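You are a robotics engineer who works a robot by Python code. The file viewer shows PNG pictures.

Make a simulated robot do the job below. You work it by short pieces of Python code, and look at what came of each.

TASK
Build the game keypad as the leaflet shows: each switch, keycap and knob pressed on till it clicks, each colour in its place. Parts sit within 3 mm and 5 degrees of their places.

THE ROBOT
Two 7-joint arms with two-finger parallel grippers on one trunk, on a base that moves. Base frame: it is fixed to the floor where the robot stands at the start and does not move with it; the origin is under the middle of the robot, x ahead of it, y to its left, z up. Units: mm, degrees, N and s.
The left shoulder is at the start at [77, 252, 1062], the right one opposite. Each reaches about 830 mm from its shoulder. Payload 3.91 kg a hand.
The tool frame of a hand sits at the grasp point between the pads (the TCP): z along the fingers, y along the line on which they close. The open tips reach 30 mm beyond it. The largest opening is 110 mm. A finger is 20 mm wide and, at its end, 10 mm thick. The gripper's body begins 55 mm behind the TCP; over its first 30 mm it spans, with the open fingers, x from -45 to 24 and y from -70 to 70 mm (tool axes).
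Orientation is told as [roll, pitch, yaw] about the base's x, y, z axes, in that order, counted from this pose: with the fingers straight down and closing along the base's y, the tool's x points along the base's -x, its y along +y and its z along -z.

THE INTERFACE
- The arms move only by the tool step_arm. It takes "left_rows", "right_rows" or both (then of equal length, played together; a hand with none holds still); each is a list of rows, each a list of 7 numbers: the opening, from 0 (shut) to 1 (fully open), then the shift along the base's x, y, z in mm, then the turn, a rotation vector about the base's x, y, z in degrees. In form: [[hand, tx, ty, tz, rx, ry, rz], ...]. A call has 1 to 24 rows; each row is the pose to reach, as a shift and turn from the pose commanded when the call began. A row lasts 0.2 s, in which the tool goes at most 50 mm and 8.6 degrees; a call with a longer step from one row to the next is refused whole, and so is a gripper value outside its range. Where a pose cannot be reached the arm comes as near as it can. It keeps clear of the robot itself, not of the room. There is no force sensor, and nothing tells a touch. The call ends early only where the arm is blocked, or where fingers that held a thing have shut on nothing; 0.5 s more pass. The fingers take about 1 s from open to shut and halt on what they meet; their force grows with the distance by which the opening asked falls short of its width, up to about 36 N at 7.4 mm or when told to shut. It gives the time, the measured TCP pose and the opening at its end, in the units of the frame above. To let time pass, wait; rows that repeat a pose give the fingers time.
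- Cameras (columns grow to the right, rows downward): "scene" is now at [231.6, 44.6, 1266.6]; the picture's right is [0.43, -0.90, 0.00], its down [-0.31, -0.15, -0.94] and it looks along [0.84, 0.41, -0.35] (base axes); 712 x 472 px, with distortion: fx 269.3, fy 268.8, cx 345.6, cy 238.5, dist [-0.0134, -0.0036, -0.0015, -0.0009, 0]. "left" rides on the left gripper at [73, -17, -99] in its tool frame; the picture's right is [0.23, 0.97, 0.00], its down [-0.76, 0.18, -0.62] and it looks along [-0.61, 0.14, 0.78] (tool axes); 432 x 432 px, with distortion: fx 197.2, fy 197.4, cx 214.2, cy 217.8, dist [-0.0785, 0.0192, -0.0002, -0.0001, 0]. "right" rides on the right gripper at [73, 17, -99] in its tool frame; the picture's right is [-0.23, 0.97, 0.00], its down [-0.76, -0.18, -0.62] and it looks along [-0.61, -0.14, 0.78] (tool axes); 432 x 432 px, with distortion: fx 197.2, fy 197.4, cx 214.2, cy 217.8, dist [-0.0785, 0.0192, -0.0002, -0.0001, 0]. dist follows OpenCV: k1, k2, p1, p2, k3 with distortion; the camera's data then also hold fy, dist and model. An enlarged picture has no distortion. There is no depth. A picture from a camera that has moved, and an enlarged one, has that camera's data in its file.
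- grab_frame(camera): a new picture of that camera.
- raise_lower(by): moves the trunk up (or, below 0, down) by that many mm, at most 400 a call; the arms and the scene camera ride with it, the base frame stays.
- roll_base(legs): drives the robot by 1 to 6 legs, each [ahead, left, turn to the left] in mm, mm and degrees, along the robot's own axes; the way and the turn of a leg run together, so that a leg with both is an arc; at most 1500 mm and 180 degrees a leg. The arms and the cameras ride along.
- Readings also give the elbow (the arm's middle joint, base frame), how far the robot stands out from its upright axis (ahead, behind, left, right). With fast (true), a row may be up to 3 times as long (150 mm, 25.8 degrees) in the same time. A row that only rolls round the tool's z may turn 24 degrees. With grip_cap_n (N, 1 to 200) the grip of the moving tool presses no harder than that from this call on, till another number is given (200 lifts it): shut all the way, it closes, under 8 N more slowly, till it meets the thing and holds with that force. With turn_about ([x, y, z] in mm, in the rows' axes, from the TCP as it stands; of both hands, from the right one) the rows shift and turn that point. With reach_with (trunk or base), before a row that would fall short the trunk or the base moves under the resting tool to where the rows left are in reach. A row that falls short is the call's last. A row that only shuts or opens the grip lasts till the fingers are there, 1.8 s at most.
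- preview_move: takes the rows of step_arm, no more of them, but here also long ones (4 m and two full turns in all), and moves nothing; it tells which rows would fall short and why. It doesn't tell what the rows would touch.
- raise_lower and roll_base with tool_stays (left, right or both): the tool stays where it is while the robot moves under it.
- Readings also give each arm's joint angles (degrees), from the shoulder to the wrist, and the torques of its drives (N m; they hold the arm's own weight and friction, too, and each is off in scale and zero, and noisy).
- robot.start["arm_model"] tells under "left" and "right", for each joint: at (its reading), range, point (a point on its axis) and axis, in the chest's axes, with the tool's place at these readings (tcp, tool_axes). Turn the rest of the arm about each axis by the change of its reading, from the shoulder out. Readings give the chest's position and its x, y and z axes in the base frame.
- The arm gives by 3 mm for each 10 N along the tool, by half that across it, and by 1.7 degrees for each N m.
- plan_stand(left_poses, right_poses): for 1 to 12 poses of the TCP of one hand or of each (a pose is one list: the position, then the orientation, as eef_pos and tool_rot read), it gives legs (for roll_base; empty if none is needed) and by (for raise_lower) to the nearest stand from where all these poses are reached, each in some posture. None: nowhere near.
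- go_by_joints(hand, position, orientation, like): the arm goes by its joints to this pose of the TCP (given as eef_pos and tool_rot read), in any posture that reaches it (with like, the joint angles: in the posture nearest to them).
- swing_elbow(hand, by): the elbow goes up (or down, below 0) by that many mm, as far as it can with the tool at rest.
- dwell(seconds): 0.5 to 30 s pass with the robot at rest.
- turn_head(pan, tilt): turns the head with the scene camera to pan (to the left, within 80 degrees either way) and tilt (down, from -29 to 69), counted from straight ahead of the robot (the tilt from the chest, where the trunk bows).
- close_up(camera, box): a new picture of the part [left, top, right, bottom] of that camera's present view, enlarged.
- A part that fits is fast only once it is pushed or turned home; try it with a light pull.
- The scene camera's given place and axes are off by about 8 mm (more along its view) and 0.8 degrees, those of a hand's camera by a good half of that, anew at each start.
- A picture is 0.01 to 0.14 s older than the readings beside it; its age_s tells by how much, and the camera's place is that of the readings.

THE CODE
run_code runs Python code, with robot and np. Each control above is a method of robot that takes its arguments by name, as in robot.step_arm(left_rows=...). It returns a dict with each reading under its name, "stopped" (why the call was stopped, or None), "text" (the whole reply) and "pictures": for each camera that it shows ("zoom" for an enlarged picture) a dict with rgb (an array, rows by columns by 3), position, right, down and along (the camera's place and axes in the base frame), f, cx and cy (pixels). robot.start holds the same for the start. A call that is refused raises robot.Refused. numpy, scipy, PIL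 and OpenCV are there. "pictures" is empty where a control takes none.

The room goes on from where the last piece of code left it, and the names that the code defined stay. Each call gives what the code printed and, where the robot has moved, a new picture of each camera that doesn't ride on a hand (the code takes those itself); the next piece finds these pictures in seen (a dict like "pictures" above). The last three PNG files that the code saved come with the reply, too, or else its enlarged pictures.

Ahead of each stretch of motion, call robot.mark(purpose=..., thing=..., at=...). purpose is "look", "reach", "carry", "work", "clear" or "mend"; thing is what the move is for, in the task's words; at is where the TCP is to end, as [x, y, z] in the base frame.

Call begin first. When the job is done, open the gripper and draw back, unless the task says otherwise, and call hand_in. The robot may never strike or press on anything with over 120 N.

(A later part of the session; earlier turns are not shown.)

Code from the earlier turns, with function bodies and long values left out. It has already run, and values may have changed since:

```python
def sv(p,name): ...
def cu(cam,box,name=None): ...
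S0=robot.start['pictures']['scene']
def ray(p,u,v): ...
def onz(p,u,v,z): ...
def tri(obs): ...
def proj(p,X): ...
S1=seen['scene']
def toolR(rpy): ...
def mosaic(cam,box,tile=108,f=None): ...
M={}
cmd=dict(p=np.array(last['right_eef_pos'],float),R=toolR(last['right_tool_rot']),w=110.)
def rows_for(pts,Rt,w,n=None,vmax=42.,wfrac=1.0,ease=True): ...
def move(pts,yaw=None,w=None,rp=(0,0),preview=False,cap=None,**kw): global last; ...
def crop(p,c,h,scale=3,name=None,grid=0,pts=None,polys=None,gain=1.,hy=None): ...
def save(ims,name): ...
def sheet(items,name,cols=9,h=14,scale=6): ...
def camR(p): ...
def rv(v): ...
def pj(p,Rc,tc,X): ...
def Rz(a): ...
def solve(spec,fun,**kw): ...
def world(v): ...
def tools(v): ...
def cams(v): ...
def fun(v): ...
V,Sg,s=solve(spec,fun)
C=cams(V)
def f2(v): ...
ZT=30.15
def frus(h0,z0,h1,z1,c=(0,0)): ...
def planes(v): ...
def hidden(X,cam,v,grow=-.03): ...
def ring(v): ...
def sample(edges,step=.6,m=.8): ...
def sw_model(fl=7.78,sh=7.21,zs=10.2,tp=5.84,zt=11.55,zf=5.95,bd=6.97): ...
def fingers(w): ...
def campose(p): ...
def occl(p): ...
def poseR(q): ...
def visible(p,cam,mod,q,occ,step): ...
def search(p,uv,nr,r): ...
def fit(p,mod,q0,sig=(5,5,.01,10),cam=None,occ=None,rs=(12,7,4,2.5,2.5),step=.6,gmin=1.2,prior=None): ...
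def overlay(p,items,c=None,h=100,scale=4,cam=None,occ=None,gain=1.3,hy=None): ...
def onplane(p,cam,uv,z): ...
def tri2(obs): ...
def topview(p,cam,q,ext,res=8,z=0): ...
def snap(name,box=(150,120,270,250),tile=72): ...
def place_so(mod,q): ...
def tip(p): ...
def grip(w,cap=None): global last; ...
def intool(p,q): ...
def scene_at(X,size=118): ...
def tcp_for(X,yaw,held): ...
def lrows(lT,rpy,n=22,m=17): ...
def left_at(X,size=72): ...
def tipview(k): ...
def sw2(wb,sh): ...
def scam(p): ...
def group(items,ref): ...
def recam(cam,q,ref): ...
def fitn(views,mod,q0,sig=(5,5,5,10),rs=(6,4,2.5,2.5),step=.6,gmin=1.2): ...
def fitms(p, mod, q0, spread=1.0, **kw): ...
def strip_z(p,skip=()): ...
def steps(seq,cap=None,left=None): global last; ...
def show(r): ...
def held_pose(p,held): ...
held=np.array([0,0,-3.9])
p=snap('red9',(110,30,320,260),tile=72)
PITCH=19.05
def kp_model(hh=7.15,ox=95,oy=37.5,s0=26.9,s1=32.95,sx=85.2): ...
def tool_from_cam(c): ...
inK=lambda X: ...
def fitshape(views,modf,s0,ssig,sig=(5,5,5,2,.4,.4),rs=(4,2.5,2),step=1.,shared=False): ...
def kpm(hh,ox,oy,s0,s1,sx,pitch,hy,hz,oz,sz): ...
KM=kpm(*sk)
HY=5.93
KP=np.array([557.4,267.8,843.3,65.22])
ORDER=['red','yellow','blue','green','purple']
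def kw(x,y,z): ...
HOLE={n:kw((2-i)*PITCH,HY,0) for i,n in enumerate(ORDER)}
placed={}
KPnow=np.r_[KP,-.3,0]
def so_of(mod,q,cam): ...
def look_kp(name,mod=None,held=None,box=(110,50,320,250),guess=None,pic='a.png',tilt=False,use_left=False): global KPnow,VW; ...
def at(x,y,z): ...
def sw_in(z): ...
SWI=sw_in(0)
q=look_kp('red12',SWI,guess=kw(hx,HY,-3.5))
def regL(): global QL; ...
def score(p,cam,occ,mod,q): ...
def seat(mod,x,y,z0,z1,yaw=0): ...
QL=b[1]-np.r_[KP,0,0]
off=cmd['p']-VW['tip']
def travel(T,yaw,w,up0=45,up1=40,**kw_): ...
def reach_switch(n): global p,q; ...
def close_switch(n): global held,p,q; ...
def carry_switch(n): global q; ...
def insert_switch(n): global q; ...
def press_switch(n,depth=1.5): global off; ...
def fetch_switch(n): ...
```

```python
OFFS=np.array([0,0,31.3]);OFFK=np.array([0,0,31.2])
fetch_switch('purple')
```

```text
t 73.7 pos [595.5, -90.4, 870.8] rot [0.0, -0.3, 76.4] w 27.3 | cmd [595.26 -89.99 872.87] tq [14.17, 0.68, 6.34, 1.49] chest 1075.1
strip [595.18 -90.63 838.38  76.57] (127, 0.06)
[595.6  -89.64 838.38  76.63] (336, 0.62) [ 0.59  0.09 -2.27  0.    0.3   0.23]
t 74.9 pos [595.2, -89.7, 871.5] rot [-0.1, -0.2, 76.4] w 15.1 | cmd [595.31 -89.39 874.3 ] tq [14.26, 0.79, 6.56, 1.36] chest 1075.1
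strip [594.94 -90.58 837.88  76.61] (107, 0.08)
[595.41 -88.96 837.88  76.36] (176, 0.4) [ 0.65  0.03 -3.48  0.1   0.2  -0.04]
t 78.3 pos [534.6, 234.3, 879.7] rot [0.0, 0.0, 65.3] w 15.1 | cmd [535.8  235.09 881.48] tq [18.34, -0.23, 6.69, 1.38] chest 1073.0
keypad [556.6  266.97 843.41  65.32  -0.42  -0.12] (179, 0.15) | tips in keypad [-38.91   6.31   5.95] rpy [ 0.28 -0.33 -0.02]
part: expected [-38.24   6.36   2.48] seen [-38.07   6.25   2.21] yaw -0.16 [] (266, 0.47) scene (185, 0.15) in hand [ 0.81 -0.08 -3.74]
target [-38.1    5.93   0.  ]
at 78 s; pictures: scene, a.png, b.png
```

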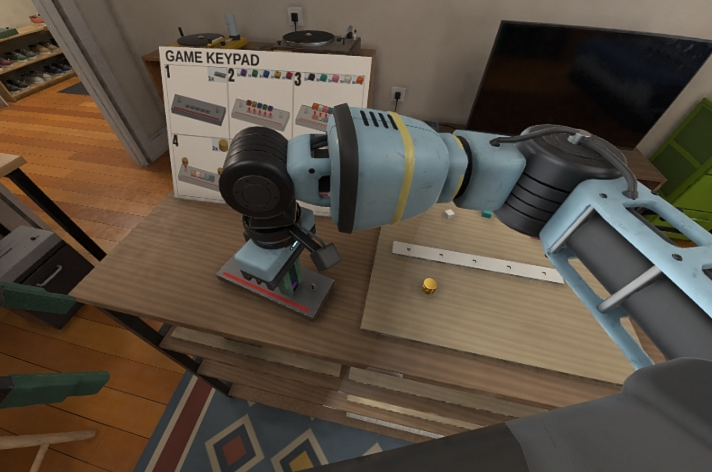

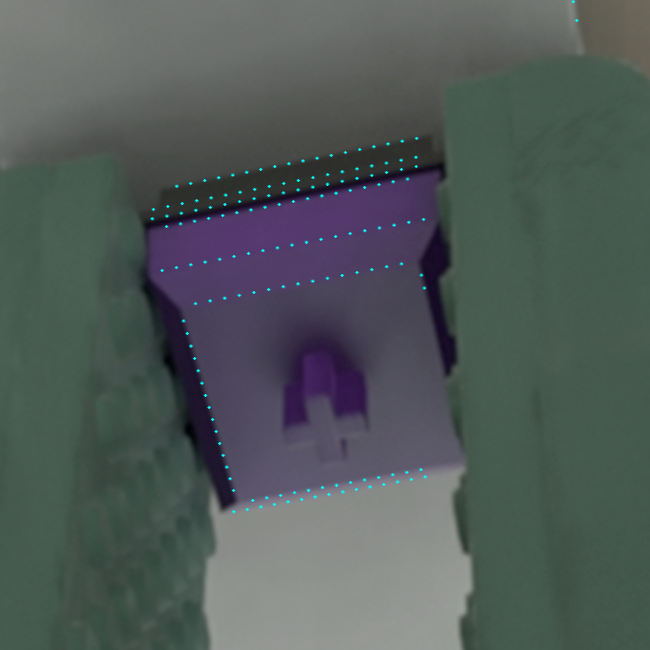

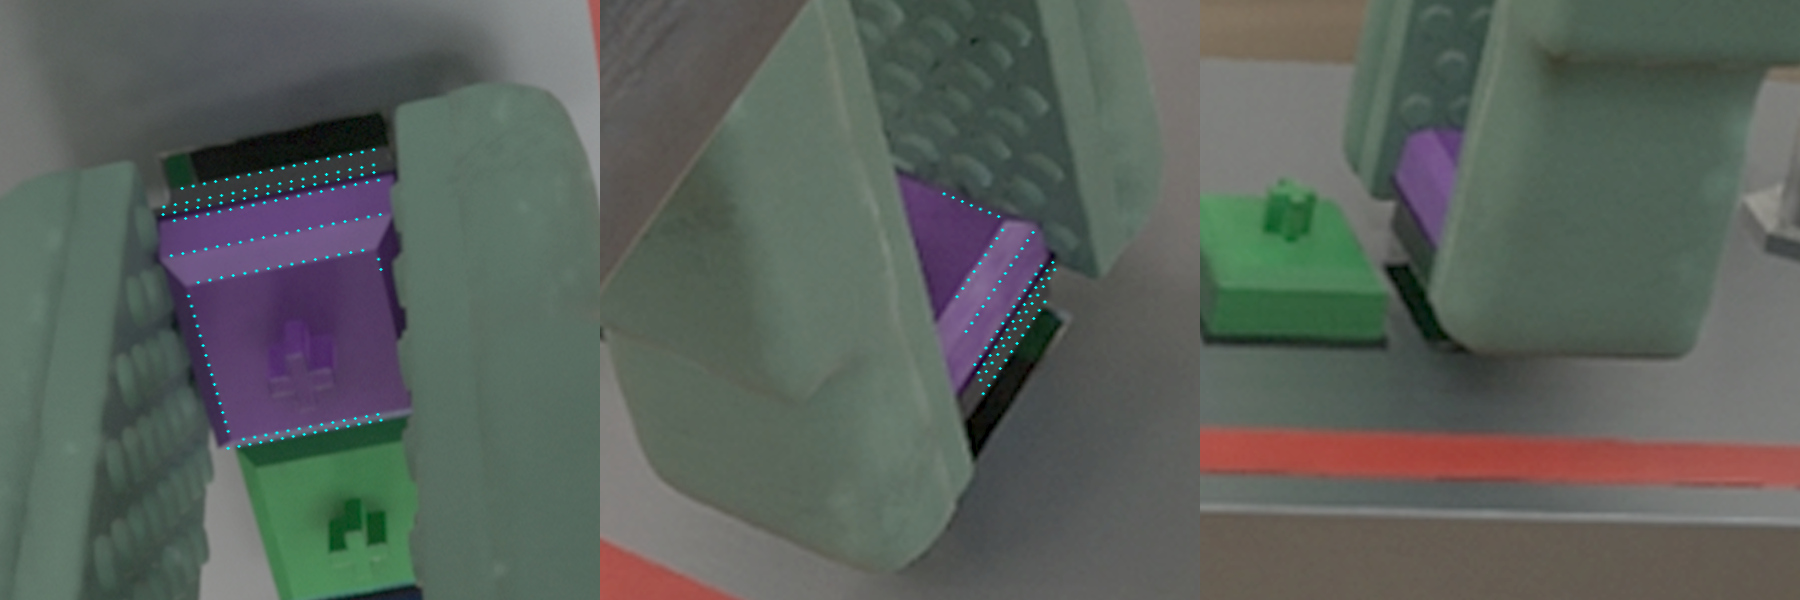

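```python
if insert_switch('purple'): print(press_switch('purple'))
```

```text
t 79.3 pos [537.0, 233.8, 876.4] rot [0.0, 0.0, 65.4] w 15.1 | cmd [536.08 234.93 876.53] tq [17.58, -0.7, 6.09, 0.85] chest 1073.0
keypad [558.   266.71 843.58  65.42  -0.4   -0.12] (204, 0.17) | tips in keypad [-38.67   5.4    2.48] rpy [ 0.28 -0.32 -0.02]
part: expected [-38.     5.45  -0.99] seen [-37.68   5.3   -1.48] yaw -0.16 [] (240, 0.37) scene (181, 0.18) in hand [ 0.97 -0.12 -3.96]
err [ 0.42 -0.63 -1.48]
at 79 s; pictures: scene, a.png
```

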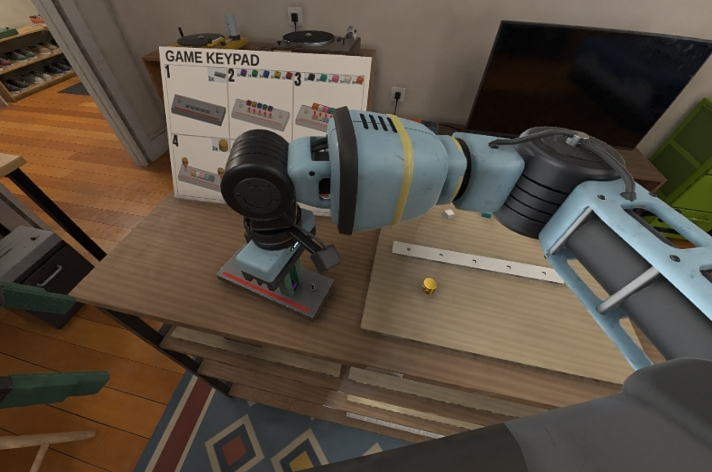

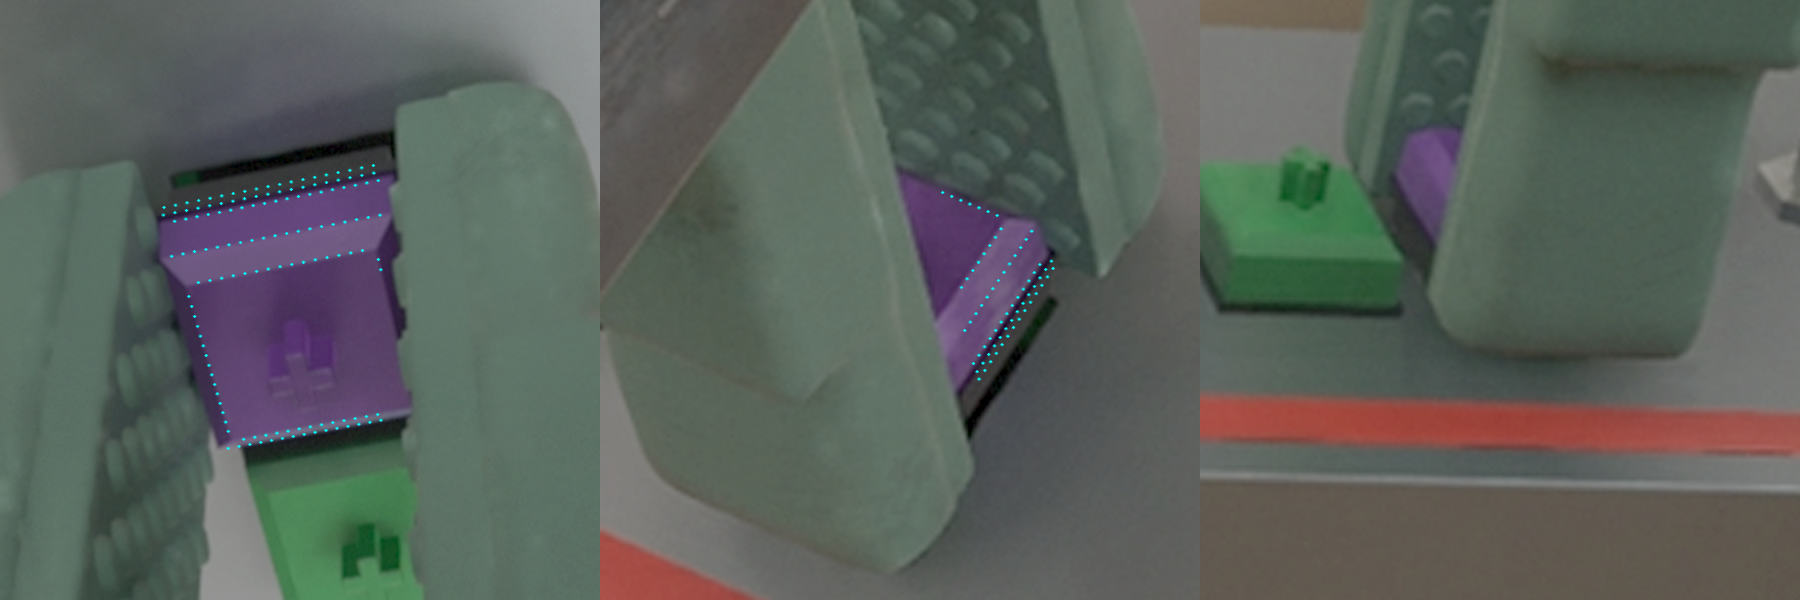

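```python
c0=cmd['p'].copy();d=Rz(KP[3])@[-.5,.85,-.5]
steps([(c0+d*[1,1,0],0),(c0+d,0)])
q=look_kp('purple4c',SWI,held,pic='a.png');e=inK(q)-inK(HOLE['purple']);print('err',e)
if abs(e[0])<.6 and abs(e[1])<.5 and e[2]<-2: print(press_switch('purple'))
```

```text
t 80.0 pos [535.3, 234.9, 874.5] rot [0.0, 0.1, 65.4] w 15.1 | cmd [535.1  234.83 876.03] tq [18.34, -0.27, 6.56, 1.35] chest 1073.0
keypad [556.77 267.84 843.67  65.4   -0.32  -0.05] (174, 0.15) | tips in keypad [-38.94   5.81   0.51] rpy [ 0.18 -0.17 -0.  ]
part: expected [-38.28   5.86  -2.96] seen [-37.98   5.73  -3.38] yaw -0.07 [] (241, 0.52) scene (178, 0.15) in hand [ 0.95 -0.09 -3.9 ]
err [ 0.12 -0.2  -3.38]
t 81.2 pos [534.3, 235.4, 884.9] rot [0.0, 0.0, 65.4] w 19.8 | cmd [535.22 235.37 886.02] tq [18.9, -1.2, 6.83, 0.85] chest 1073.0
keypad [557.   268.3  843.61  65.38  -0.24  -0.01] (196, 0.16) | tips in keypad [-39.41   6.91  11.01] rpy [ 0.11 -0.21  0.02]
t 83.3 pos [535.1, 234.6, 883.7] rot [0.0, -0.1, 65.3] w 0.0 | cmd [536.53 235.88 876.51] tq [11.87, -1.67, 1.05, -0.08] chest 1074.2
keypad [556.88 267.13 842.71  65.32  -0.22   0.07] (261, 0.12) | tips in keypad [-38.64   6.2   10.69] rpy [ 0.03 -0.33 -0.02]
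seat z by hand/scene/left cam [(-5.7, 0.75), (-3.6, 0.97), (-4.5, 0.29)] all -5.7
t 83.8 pos [535.2, 234.7, 883.8] rot [0.0, 0.2, 65.2] w 0.0 | cmd [536.53 235.88 883.51] tq [16.84, -1.13, 5.39, 0.21] chest 1072.8
keypad [556.97 267.05 842.72  65.2   -0.2    0.05] (261, 0.12) | tips in keypad [-38.64   6.18  10.79] rpy [ 0.04 -0.01 -0.  ]
seat z by hand/scene/left cam [(-5.7, 0.66), (-3.6, 0.98), (-5.4, 0.32)] all -5.7
off [ 0.61  0.46 31.71] [ 0.94  0.57 29.42]
True
at 84 s; pictures: scene, a.png, b.png, c.png
```

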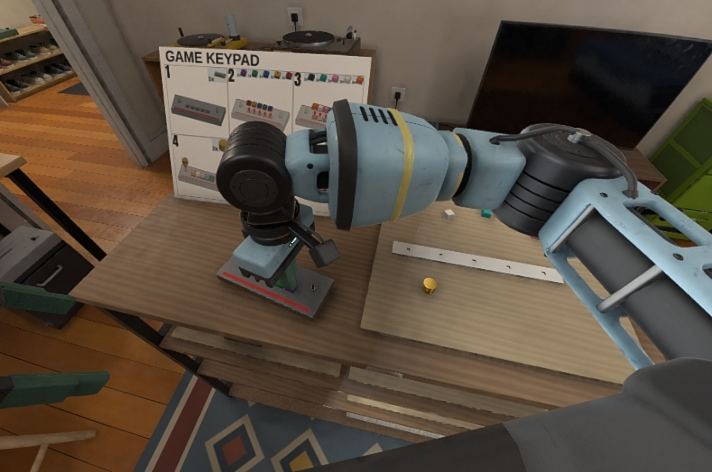

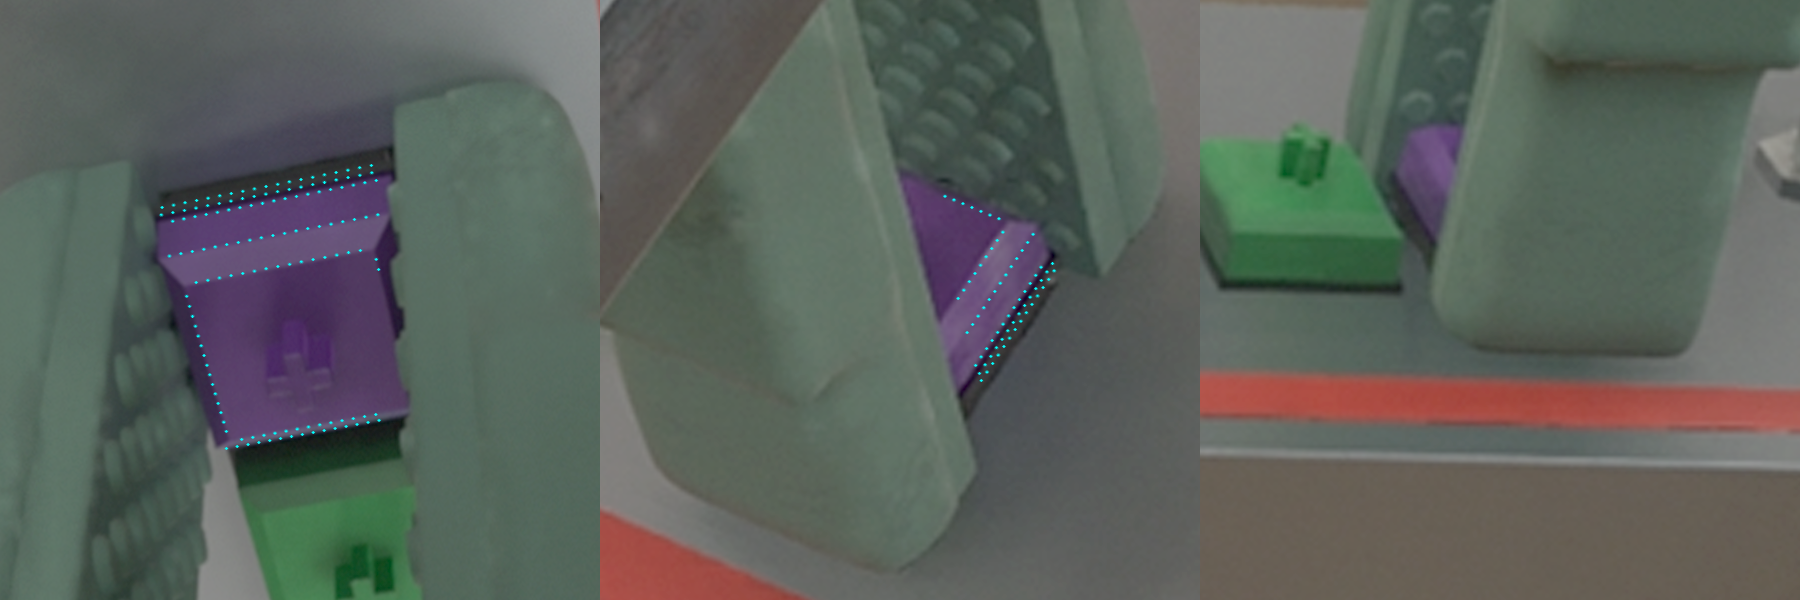

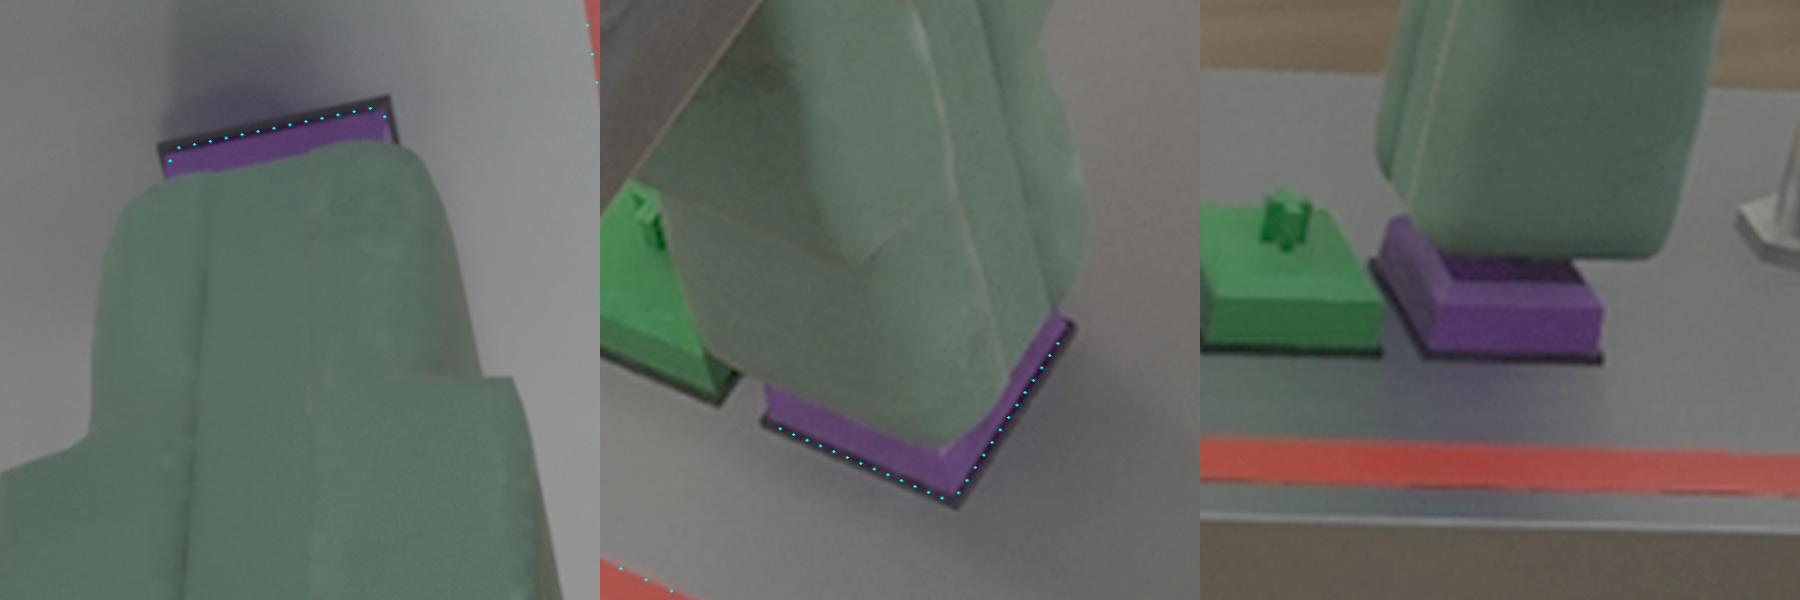

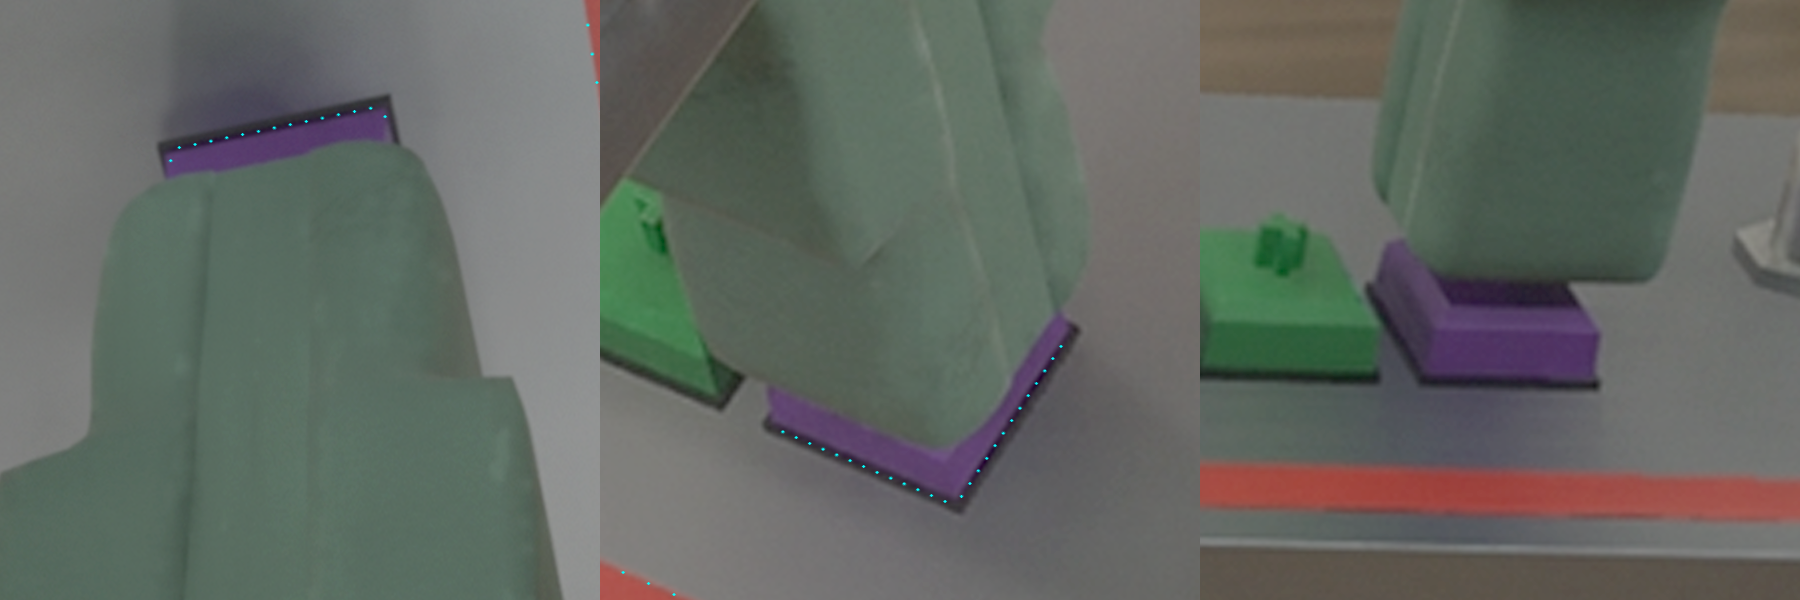

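```python
hx=-2*PITCH;x=hx-.3
steps([(at(x,HY,11.8),0),(at(x,HY,11.8),13),(at(x,HY,7.3),13)],cap=15)
steps([(at(x,HY,7.3),0),(at(x,HY,8.9),0)],cap=3)
look_kp('purple7',pic='c.png');z=seat(SWI,hx,HY,-6,-3.5);print(cmd['p']-VW['tip'])
s2=M['S2'];r2=M['R2']
save([crop(s2,(1510,343),50,5,gain=1.3),crop(s2,(1740,337),50,5,gain=1.3),crop(s2,(2292,467),60,5,gain=1.3)],'a.png')
save([crop(r2,(195,335),70,4,gain=1.1),crop(r2,(245,675),56,5,gain=1.1),crop(M['red4'],(165,1147),70,4,gain=1.1)],'b.png')
```

```text
t 85.1 pos [536.8, 234.2, 881.4] rot [0.0, 0.2, 65.1] w 12.8 | cmd [536.53 235.88 882.31] tq [18.1, -1.12, 6.52, 0.83] chest 1073.8
t 86.8 pos [536.7, 234.2, 881.8] rot [-0.2, 0.1, 65.2] w 3.8 | cmd [536.53 235.88 883.91] tq [19.64, -0.4, 7.85, 0.55] chest 1073.8
keypad [557.9  265.8  844.33  65.42  -0.18   0.05] (244, 0.12) | tips in keypad [-37.63   6.02   7.2 ] rpy [-0.17 -0.08 -0.22]
seat z by hand/scene/left cam [(-5.6, 0.81), (-5.4, 0.78), (-5.1, 0.28)] all -5.5
[ 0.37 -0.28 33.4 ]
at 87 s; pictures: scene, c.png, a.png, b.png
```

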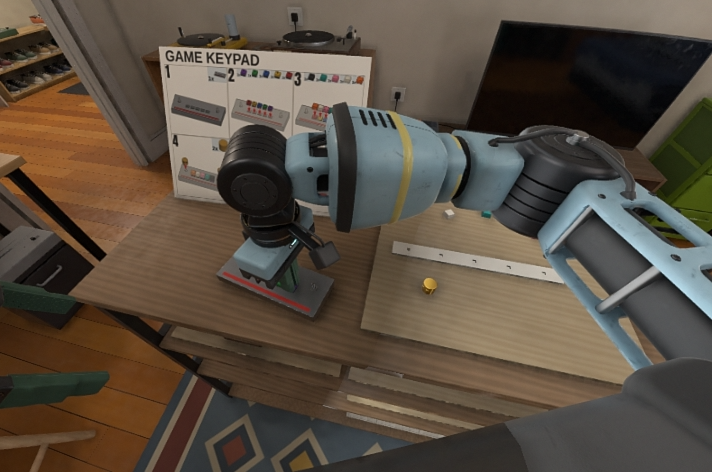

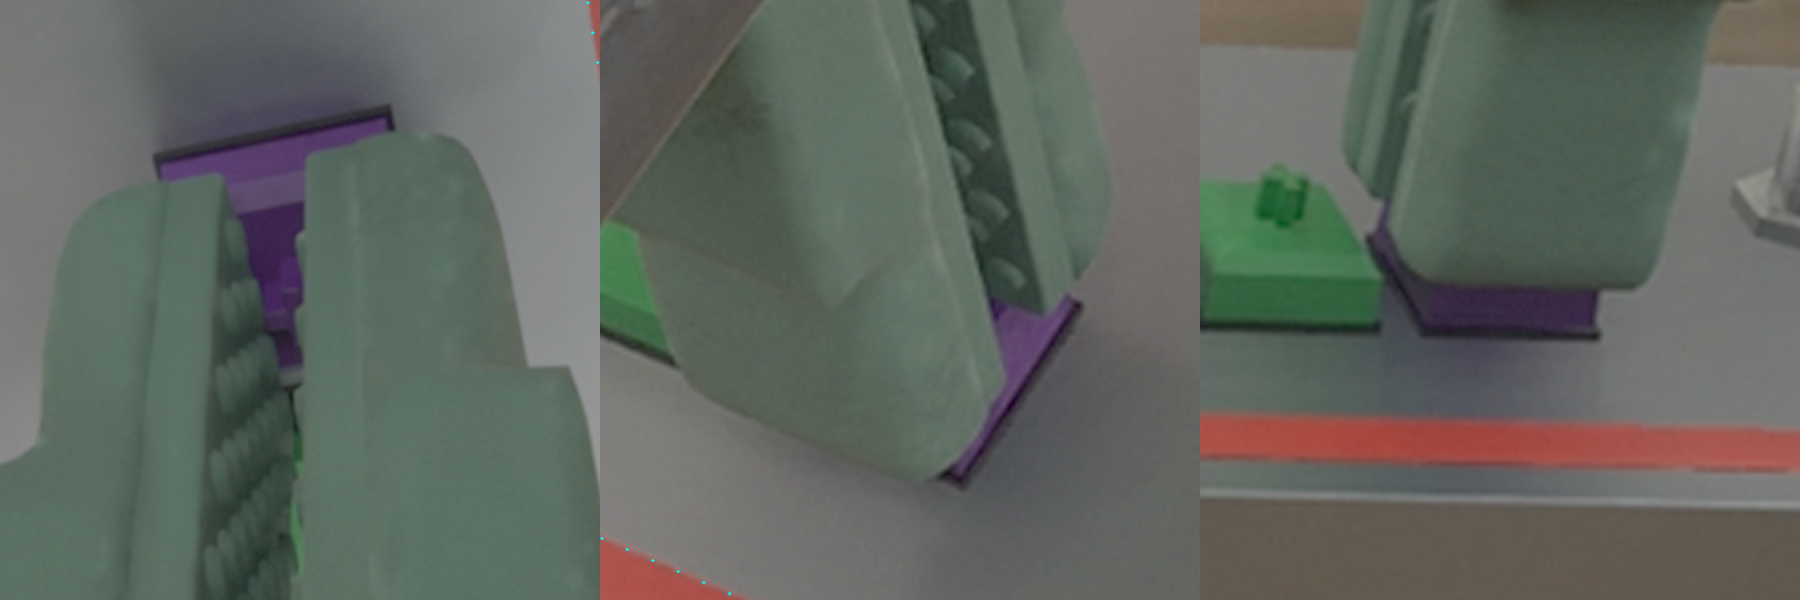

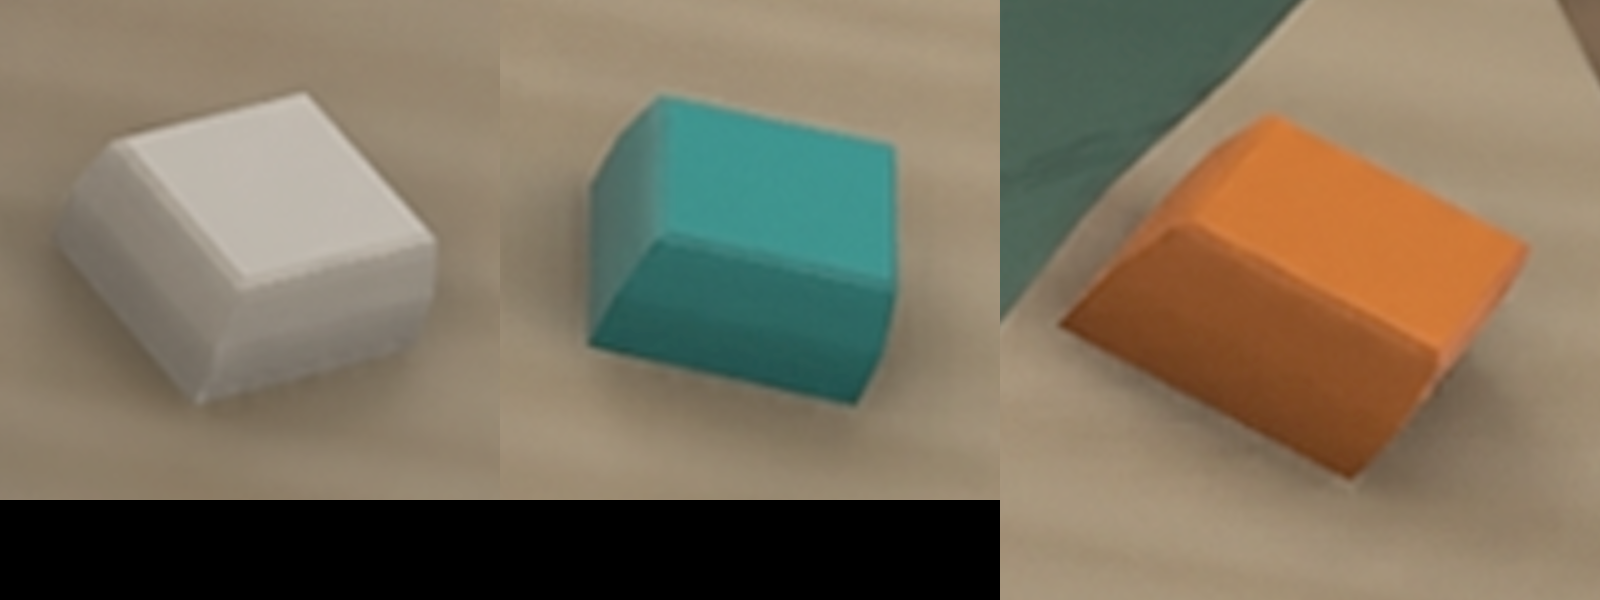

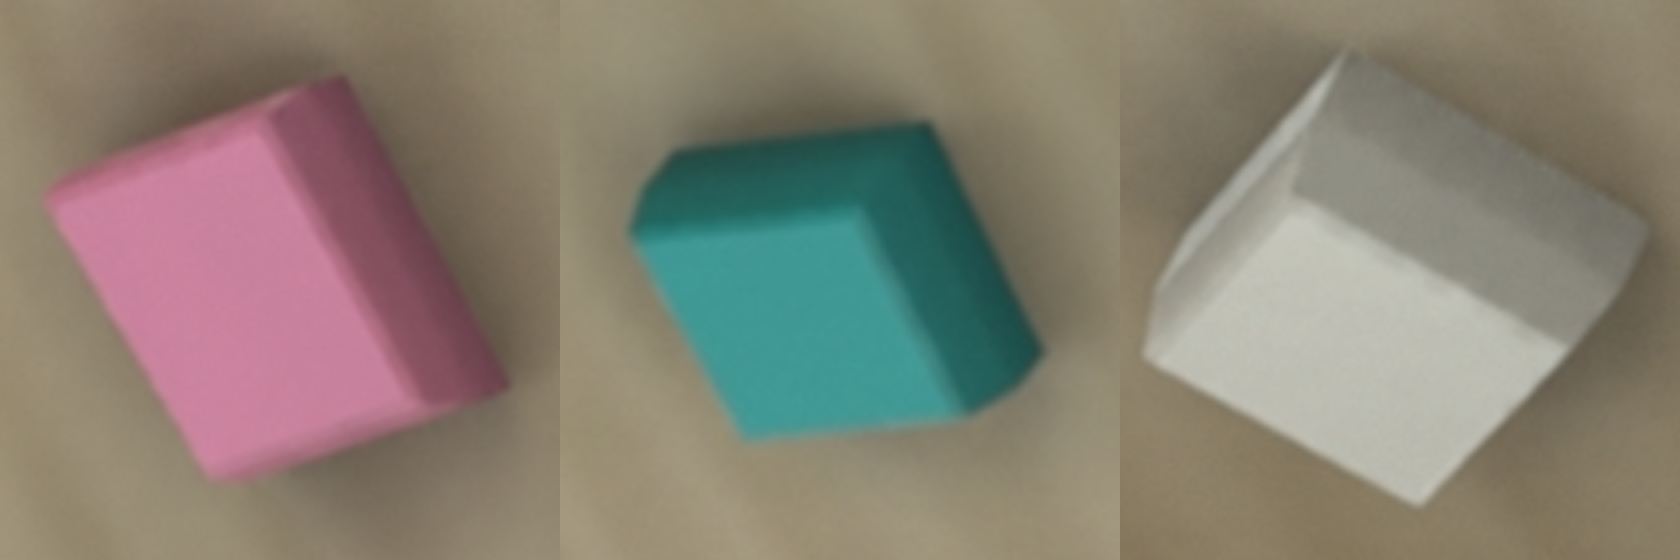

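```python
def cap_model(h0=9,h1=8.9,z1=5,h2=7.7,z2=9.5,h3=7.3,z3=10):
    so=[frus(h0,0,h1,z1),frus(h1,z1,h2,z2),frus(h2,z2,h3,z3)]
    ed=ring(so[0][:4])+ring(so[0][4:])+ring(so[1][4:])+ring(so[2][4:])+[(s[i],s[i+4]) for s in so[:2] for i in range(4)]
    return dict(so=so,ed=ed)
tops=dict(orange=((2303,454),(197,670)),white=((1515,331),(708,745)),pink=((2049,451),(358,661)),teal=((1746,325),(553,755)),black=((1213,231),(907,815)))
for n,(a,b) in tops.items(): print(n,tri2([(M['S2'],C['S2'],a),(M['R1'],C['R1'],b)]))
o5=lambda u,v,org,s=5:(org[0]+u/s,org[1]+v/s)
tb=[((588,346),(1045,352)),((857,407),(930,121))];tt_=[((660,96),(742,441)),((897,147),(629,235)),((897,290),(866,200)),((662,240),(968,417))]
for a,b in tb+tt_: print(tri2([(M['S2'],C['S2'],o5(*a,(1590,287))),(M['R2'],C['R2'],o5(*b,(189-112,619)))]))
for n,pts in dict(orange=[o5(1057,324,(2032,407)),o5(1352,483,(2032,407))],white=[o5(201,405,(1460,293)),o5(405,350,(1460,293)),o5(57,238,(1460,293))],pink=[(2017,491),(2047,497)],black=[(1203,269),(1243,259),(1177,239)]).items():
    X=[onplane(M['S2'],C['S2'],u,832.3) for u in pts];d=X[0]-X[1];print(n,X,np.degrees(np.arctan2(d[1],d[0])),np.linalg.norm(d))
```

```text
orange [ 653.57 -310.63  850.71]
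white [719.34 -76.27 842.37]
pink [ 656.55 -233.55  846.68]
teal [ 719.21 -156.1   845.9 ]
black [770.32  23.6  845.63]
[ 718.09 -147.21  832.49]
[ 711.89 -164.04  832.7 ]
[ 733.65 -153.86  842.41]
[ 728.02 -168.68  842.69]
[ 713.09 -163.43  842.29]
[ 718.27 -148.51  842.71]
orange [array([ 662.79, -308.03,  832.3 ]), array([ 648.73, -319.6 ,  832.3 ])] 39.4484539305814 18.208570310005143
white [array([708.87, -70.97, 832.3 ]), array([714.45, -86.89, 832.3 ]), array([725.92, -65.01, 832.3 ])] 109.31181623200216 16.862877107443637
pink [array([ 654.16, -227.92,  832.3 ]), array([ 651.54, -236.61,  832.3 ])] 73.19486930225581 9.078747753645908
black [array([764.59,  26.06, 832.3 ]), array([770.35,  10.22, 832.3 ]), array([781.9 ,  33.63, 832.3 ])] 109.9656118903826 16.85593058762449
at 87 s; pictures: none, as the robot has not moved
```

```python
ZB=832.5;CM=cap_model()
def fit_yaw(p,cam,occ,mod,X,yaws,**k):
    best=None
    for y in yaws:
        q=fitms(p,mod,np.r_[X,y],cam=cam,occ=occ,rs=(6,4,2.5,2),**k);sc=score(p,cam,occ,mod,q)
        if best is None or sc>best[0]: best=(sc,q)
    return best[1]
PC={};ims=[]
for n,y in dict(orange=40,white=20,pink=73,teal=70,black=21).items():
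    X=onplane(M['S2'],C['S2'],tops[n][0],ZB+10);X[2]=ZB
    PC[n]=fit_yaw(M['S2'],C['S2'],[f@tools(V)['R2'][0].T+tools(V)['R2'][1] for f in fingers(44)],CM,X,[y]);print(n,PC[n],fit.info)
sc_,Qs=fitshape([(M[k],C[k],[],PC['teal']) for k in('S2','R2','R1')],cap_model,[9,8.9,5,7.7,9.5,7.3,10],1.,sig=(3,3,3,3),rs=(4,3,2,2),step=.5,shared=True);print(sc_,Qs)
CM=cap_model(*sc_)
save([overlay(M[k],[(CM,Qs[0])],cam=C[k],occ=[],h=50,scale=5) for k in('S2','R2','R1')],'a.png')
save([overlay(M['S2'],[(CM,PC[n])],cam=C['S2'],occ=[],h=50,scale=3.5) for n in PC],'b.png')
save([overlay(M['R1'],[(CM,PC[n])],cam=C['R1'],occ=[],h=35,scale=5) for n in PC],'c.png')
```

```text
orange [ 661.28 -320.8   832.5    38.5 ] (190, 0.53)
white [720.19 -75.96 832.5   18.8 ] (308, 0.35)
pink [ 660.76 -237.31  832.5    79.09] (189, 0.39)
teal [ 723.32 -158.64  832.5    70.27] (308, 0.54)
black [775.54  22.46 832.5   21.28] (308, 0.48)
res [0.5, 0.41, 0.29]
[ 8.8   8.85  4.78  7.84 10.08  7.86 10.22] [array([ 723.48, -158.56,  832.54,   70.5 ])]
at 87 s; pictures: a.png, b.png, c.png
```

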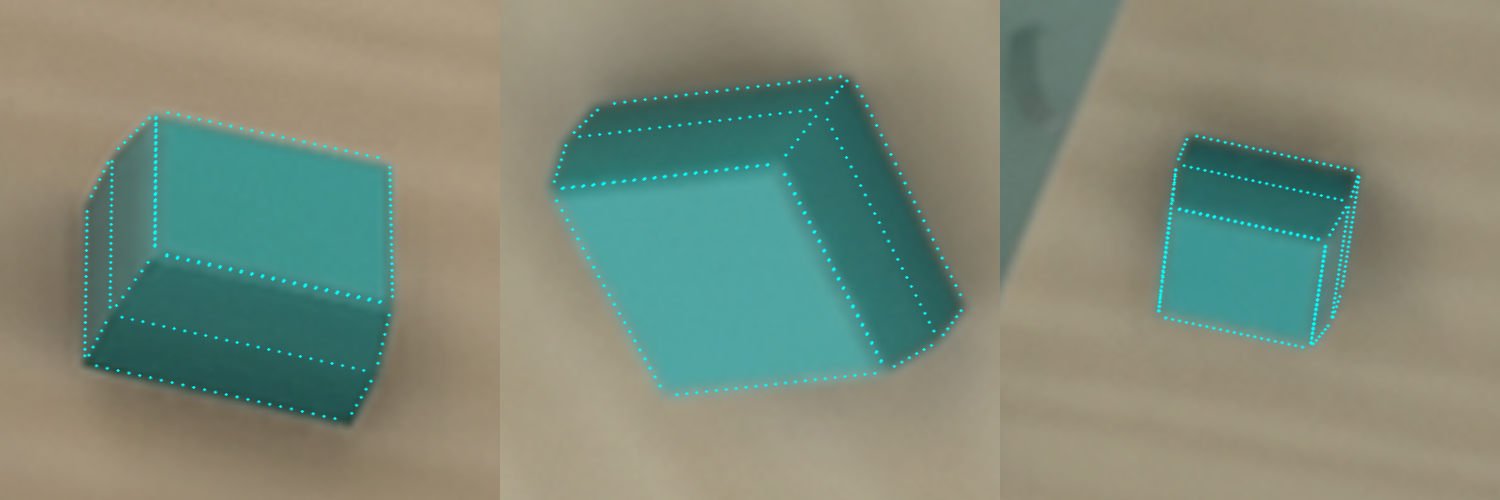

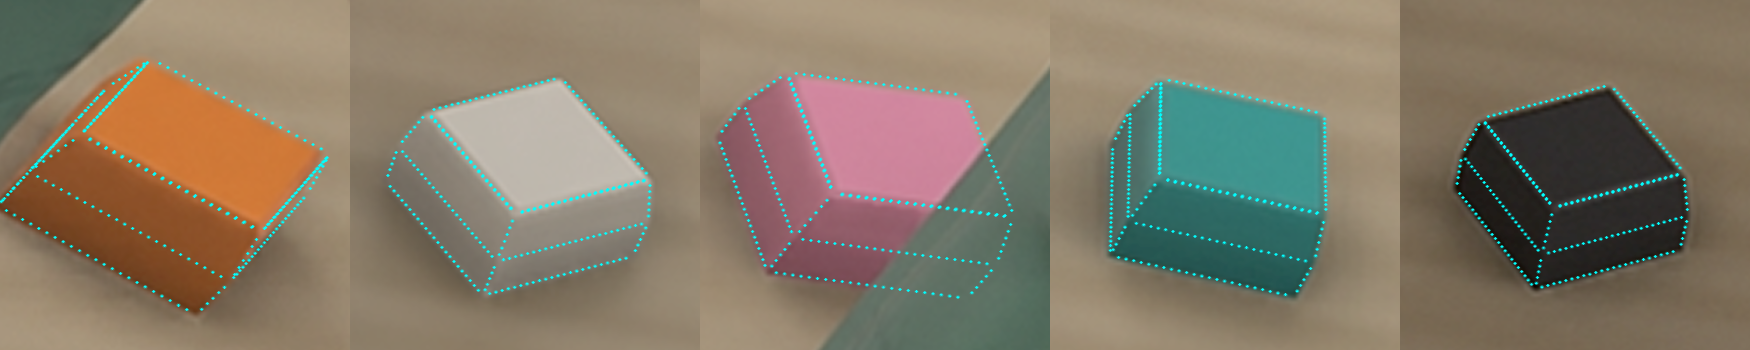

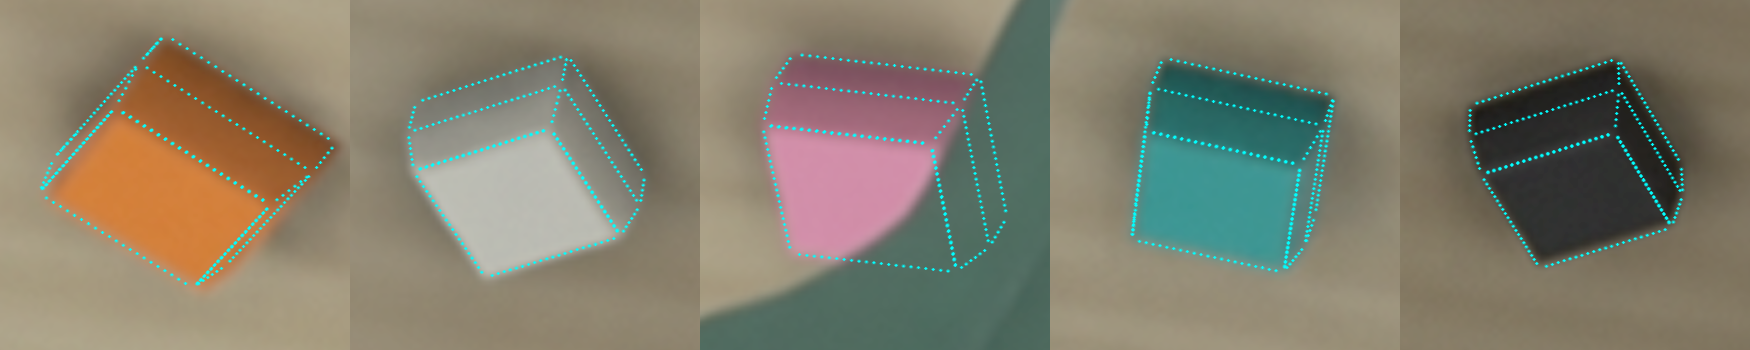

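```python
def rect(x0,x1,y0,y1,z): return ring(frus(((x1-x0)/2,(y1-y0)/2),z,1,1,((x0+x1)/2,(y0+y1)/2))[:4])
def kpm2(ox0,ox1,oy0,oy1,sx0,sx1,s0,s1,hh,oz,sz):
    return dict(so=[],ed=rect(ox0,ox1,oy0,oy1,oz)+rect(sx0,sx1,s0,s1,sz)+sum([ring(frus(hh,-.3,1,1,((2-i)*PITCH,HY))[:4]) for i in range(5)],[]))
views=[(M['S2'],C['S2'],[],np.array([556.82,267.6,843.62,65.14,-.2,.03])),(M['L1'],C['L1'],[],np.array([557.58,268.18,842.84,65.26,-.07,-.21]))]
for k,n in [('red12',1),('yellow6',2),('blue4b',3),('blue6',3),('green4b',4),('green6',4)]:
    pp=M[k];oc=occl(pp)+sum([place_so(SWI,HOLE[m]+[0,0,-4.5,0]) for m in ORDER[:n]],[])
    views.append((pp,campose(pp),oc,fit(pp,KM,KPnow,sig=(5,5,5,2,.3,.3),occ=oc,rs=(20,12,7,4,2.5,2))))
sk2,Qs=fitshape(views,kpm2,[-95.12,95.12,-37.82,37.82,-85.14,85.14,26.99,32.99,7.25,-.23,.27],.4,sig=(5,5,5,2,.25,.25),step=1.5)
print(sk2);print(np.array(Qs))
CM=cap_model(8.9,8.9,4.8,7.9,9.8,7.5,10.2);CM['ed']=CM['ed'][:12]+CM['ed'][16:]
for n in PC:
    vs=[(M['S2'],C['S2'],[f@tools(V)['R2'][0].T+tools(V)['R2'][1] for f in fingers(44)][:2]),(M['R1'],C['R1'],occl(M['R1']))]
    best=max([fitn(vs,CM,PC[n]+[dx,dy,0,0],sig=(3,3,.01,5)) for dx,dy in[(0,0),(1,1),(-1,1),(1,-1),(-1,-1)]],key=lambda q:sum(score(*v,CM,q) for v in vs));PC[n]=best;print(n,best)
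s_=seen['scene'];print('leaflet',onplane(M['S2'],C['S2'],(944,375),824),onplane(M['S2'],C['S2'],(1005,70),824),tri([(S1,599,258),(S0,438,220)]))
```

```text
res [0.16, 0.09, 0.14, 0.13, 0.13, 0.14, 0.13, 0.14]
[-95.07  95.13 -37.78  37.88 -85.1   85.12  27.05  33.06   7.27  -0.08
   0.43]
[[556.76 267.53 843.65  65.13  -0.19   0.11]
 [557.61 268.15 842.72  65.25  -0.07  -0.17]
 [558.07 267.27 843.68  65.25  -0.44  -0.06]
 [557.67 267.48 844.39  65.26  -0.31   0.07]
 [557.25 266.57 842.15  65.19  -0.31  -0.08]
 [557.01 266.72 843.32  65.22  -0.32   0.04]
 [557.02 268.28 842.83  65.31  -0.54  -0.41]
 [556.74 266.09 843.62  65.2   -0.43  -0.19]]
orange [ 661.51 -320.41  832.5    39.9 ]
white [720.32 -76.01 832.5   18.81]
pink [ 660.65 -237.18  832.5    79.19]
teal [ 723.34 -158.57  832.5    70.41]
black [775.35  22.5  832.5   21.37]
leaflet [716.46 123.95 824.  ] [905.31  91.9  824.  ] (array([ 851.21,  109.91, 1092.02]), [0.9, 0.9])
at 87 s; pictures: none, as the robot has not moved
```

```python
placed['purple']=(SWI,kw(-2*PITCH,HY,-5))
KM=kpm2(*sk2);KM['ed']=KM['ed'][:8];KM['XT']=sample(KM['ed'],1.2)
OFFS=np.array([0.2,0,31.5]);OFFK=np.array([0.2,0,31.5]);AHEAD=1.6;ZBr=832.8
def board_z(p):   # board height in the frame of this reading, weighing the reading against the command
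    return ZBr+.5*((p['tcp'][2]-ZT-.3)-(p['cmd'][2]-OFFS[2]))
def look_cap(n,tag,guess=None):
    global p,q
    p=snap(n+tag,(140,120,280,255));g=np.r_[PC[n][:2],board_z(p),PC[n][3]] if guess is None else guess
    q=fitms(p,CM,g,rs=(10,6,4,2.5,2.5));print(q,fit.info,intool(p,q));inf=fit.info
    qf=fit(p,CM,q,sig=(3,3,3,5),rs=(4,2.5,2));print('free z',intool(p,qf),fit.info);fit.info=inf
    z=scene_at(q[:3])
    save([overlay(p,[(CM,q)],h=160,scale=2),crop(z,pj(z,*scam(z),q[:3])[0],106,3,gain=1.3)],'a.png')
def reach_cap(n,up0=45,up1=45):
    T=np.r_[PC[n][:2],ZB+2.6]-Rz(PC[n][3])@[AHEAD,0,0]+OFFS
    robot.mark(purpose='reach',thing=n+' keycap',at=list(map(float,T)))
    travel(T,PC[n][3],29,cap=15,up0=up0,up1=up1,vmax=47)
    look_cap(n,'1')
T=np.r_[PC['orange'][:2],866];print(move([cmd['p']+[0,0,45],T+[0,0,60],T],yaw=40,w=29,preview=True,vmax=47))
reach_cap('orange')
```

```text
every row is in reach
t 91.6 pos [660.4, -320.8, 865.2] rot [0.0, -0.3, 40.1] w 28.5 | cmd [ 660.48 -321.43  866.6 ] tq [12.31, 1.5, 6.64, 1.34] chest 1074.2
[ 661.4  -319.43  832.63   40.15] (278, 0.52) [ 1.48  0.4  -2.43  0.    0.3   0.05]
free z [ 1.06  0.54 -1.67  0.    0.3   0.06] (255, 0.3)
at 92 s; pictures: scene, a.png
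```

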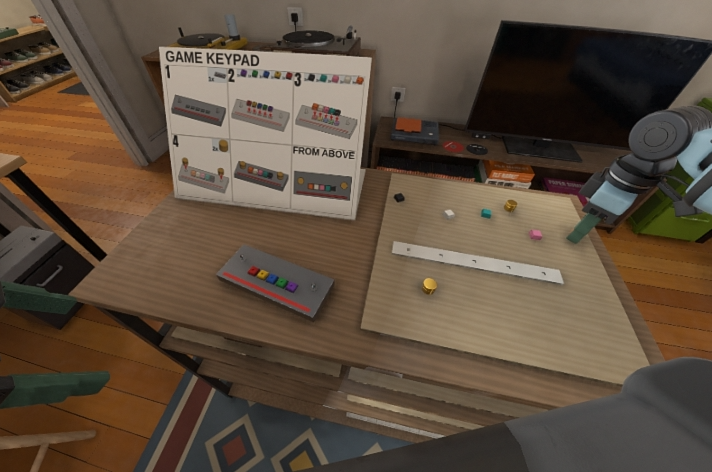

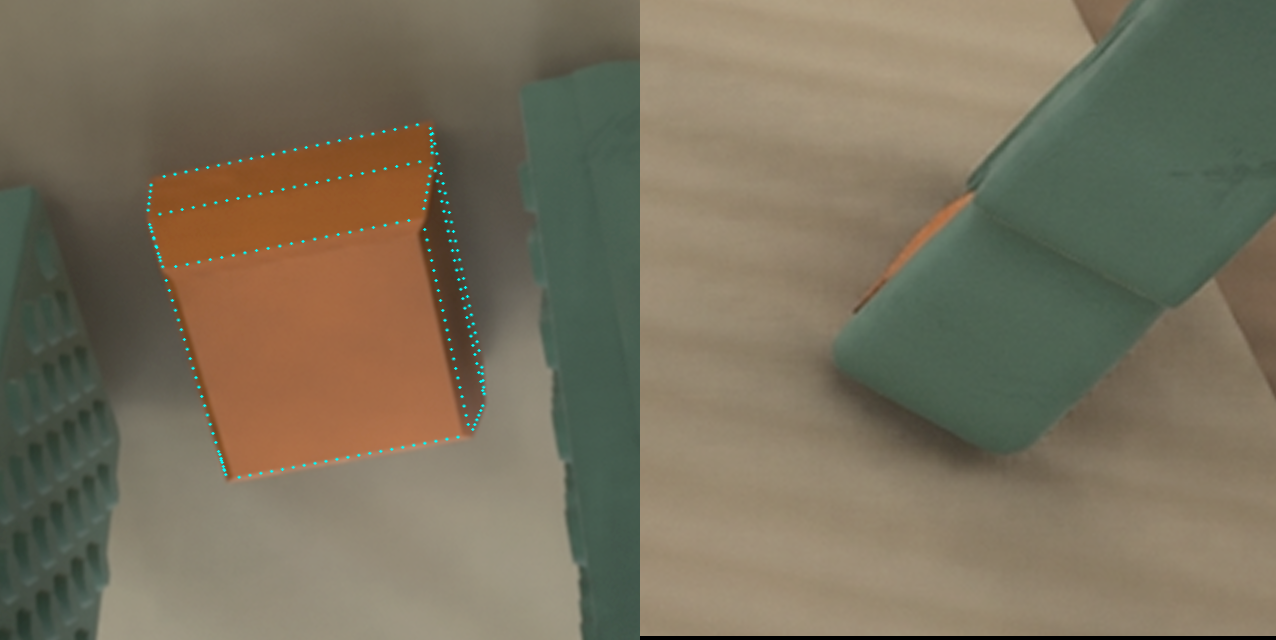

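```python
def free_view(name,items):
    zs=scene_at(KP[:3],size=130);qs_=fit(zs,KM,np.r_[KP,0,0],sig=(3,3,3,.3,.2,.2),cam=scam(zs),occ=[],rs=(14,8,4,2.5,2));cS=recam(scam(zs),qs_,KP);print(qs_,fit.info)
    zl=mosaic('left',[130,170,250,242],tile=72);cl=(rv(V['rl'])@camR(zl),zl['position']+V['tl']);oc=sum([so_of(m,q,cl) for m,q in items.values()],[])
    best=None
    for dx in(-2,0,2):
      for dz in(-2,0,2):
        qq=fit(zl,KM,np.r_[kw(dx,0,dz),0,0]+QL,sig=(4,4,4,.4,.3,.3),cam=cl,occ=oc,rs=(8,4,2.5,2),prior=np.r_[KP,0,0]+QL);s=np.exp(-.5*(fit.E[0]/.5)**2).sum()
        if best is None or s>best[0]: best=(s,qq,fit.info)
    cL=recam(cl,best[1],KP);print(best[1:])
    for n,(m,q0) in items.items():
        o=sum([so_of(m2,q2,cl) for n2,(m2,q2) in items.items() if n2!=n],[])
        qq=fitn([(zs,cS,o),(zl,cL,o)],m,q0,sig=(1,1,1,3),rs=(2.5,2,1.5));print(n,inK(qq),round(qq[3]-KP[3],2),fit.info)
    save([crop(zs,pj(zs,*cS,KP[:3])[0],200,2,gain=1.4,hy=130),crop(zl,pj(zl,*cL,KP[:3])[0],200,3,gain=1.4,hy=87)[::-1,::-1]],name)
    return zs,cS,zl,cL
FV=free_view('b.png',placed)
grip(0,cap=18);look_cap('orange','2',guess=held_pose(p,np.array([1.3,0,-2.1])))
```

```text
[557.38 267.02 843.11  65.47  -0.1   -0.  ] (730, 0.15)
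(array([547.91, 271.47, 854.74,  65.65,  -0.44,  -1.28]), (552, 0.26))
red [38.34  5.89 -5.08] 0.09 (568, 0.38)
yellow [18.98  6.12 -4.6 ] 0.16 (545, 0.41)
blue [ 0.05  5.97 -4.92] 0.6 (554, 0.36)
green [-18.74   5.71  -5.49] 0.49 (556, 0.4)
purple [-38.24   6.1   -4.65] 0.04 (461, 0.37)
t 92.7 pos [660.3, -320.8, 865.2] rot [0.0, -0.2, 40.0] w 17.2 | cmd [ 660.48 -321.43  866.6 ] tq [12.41, 1.1, 6.65, 1.1] chest 1074.2
[ 661.16 -319.53  832.96   40.04] (129, 0.21) [ 1.36  0.42 -2.1   0.    0.2   0.04]
free z [ 1.5   0.37 -2.34  0.    0.2   0.04] (128, 0.18)
at 93 s; pictures: scene, b.png, a.png
```

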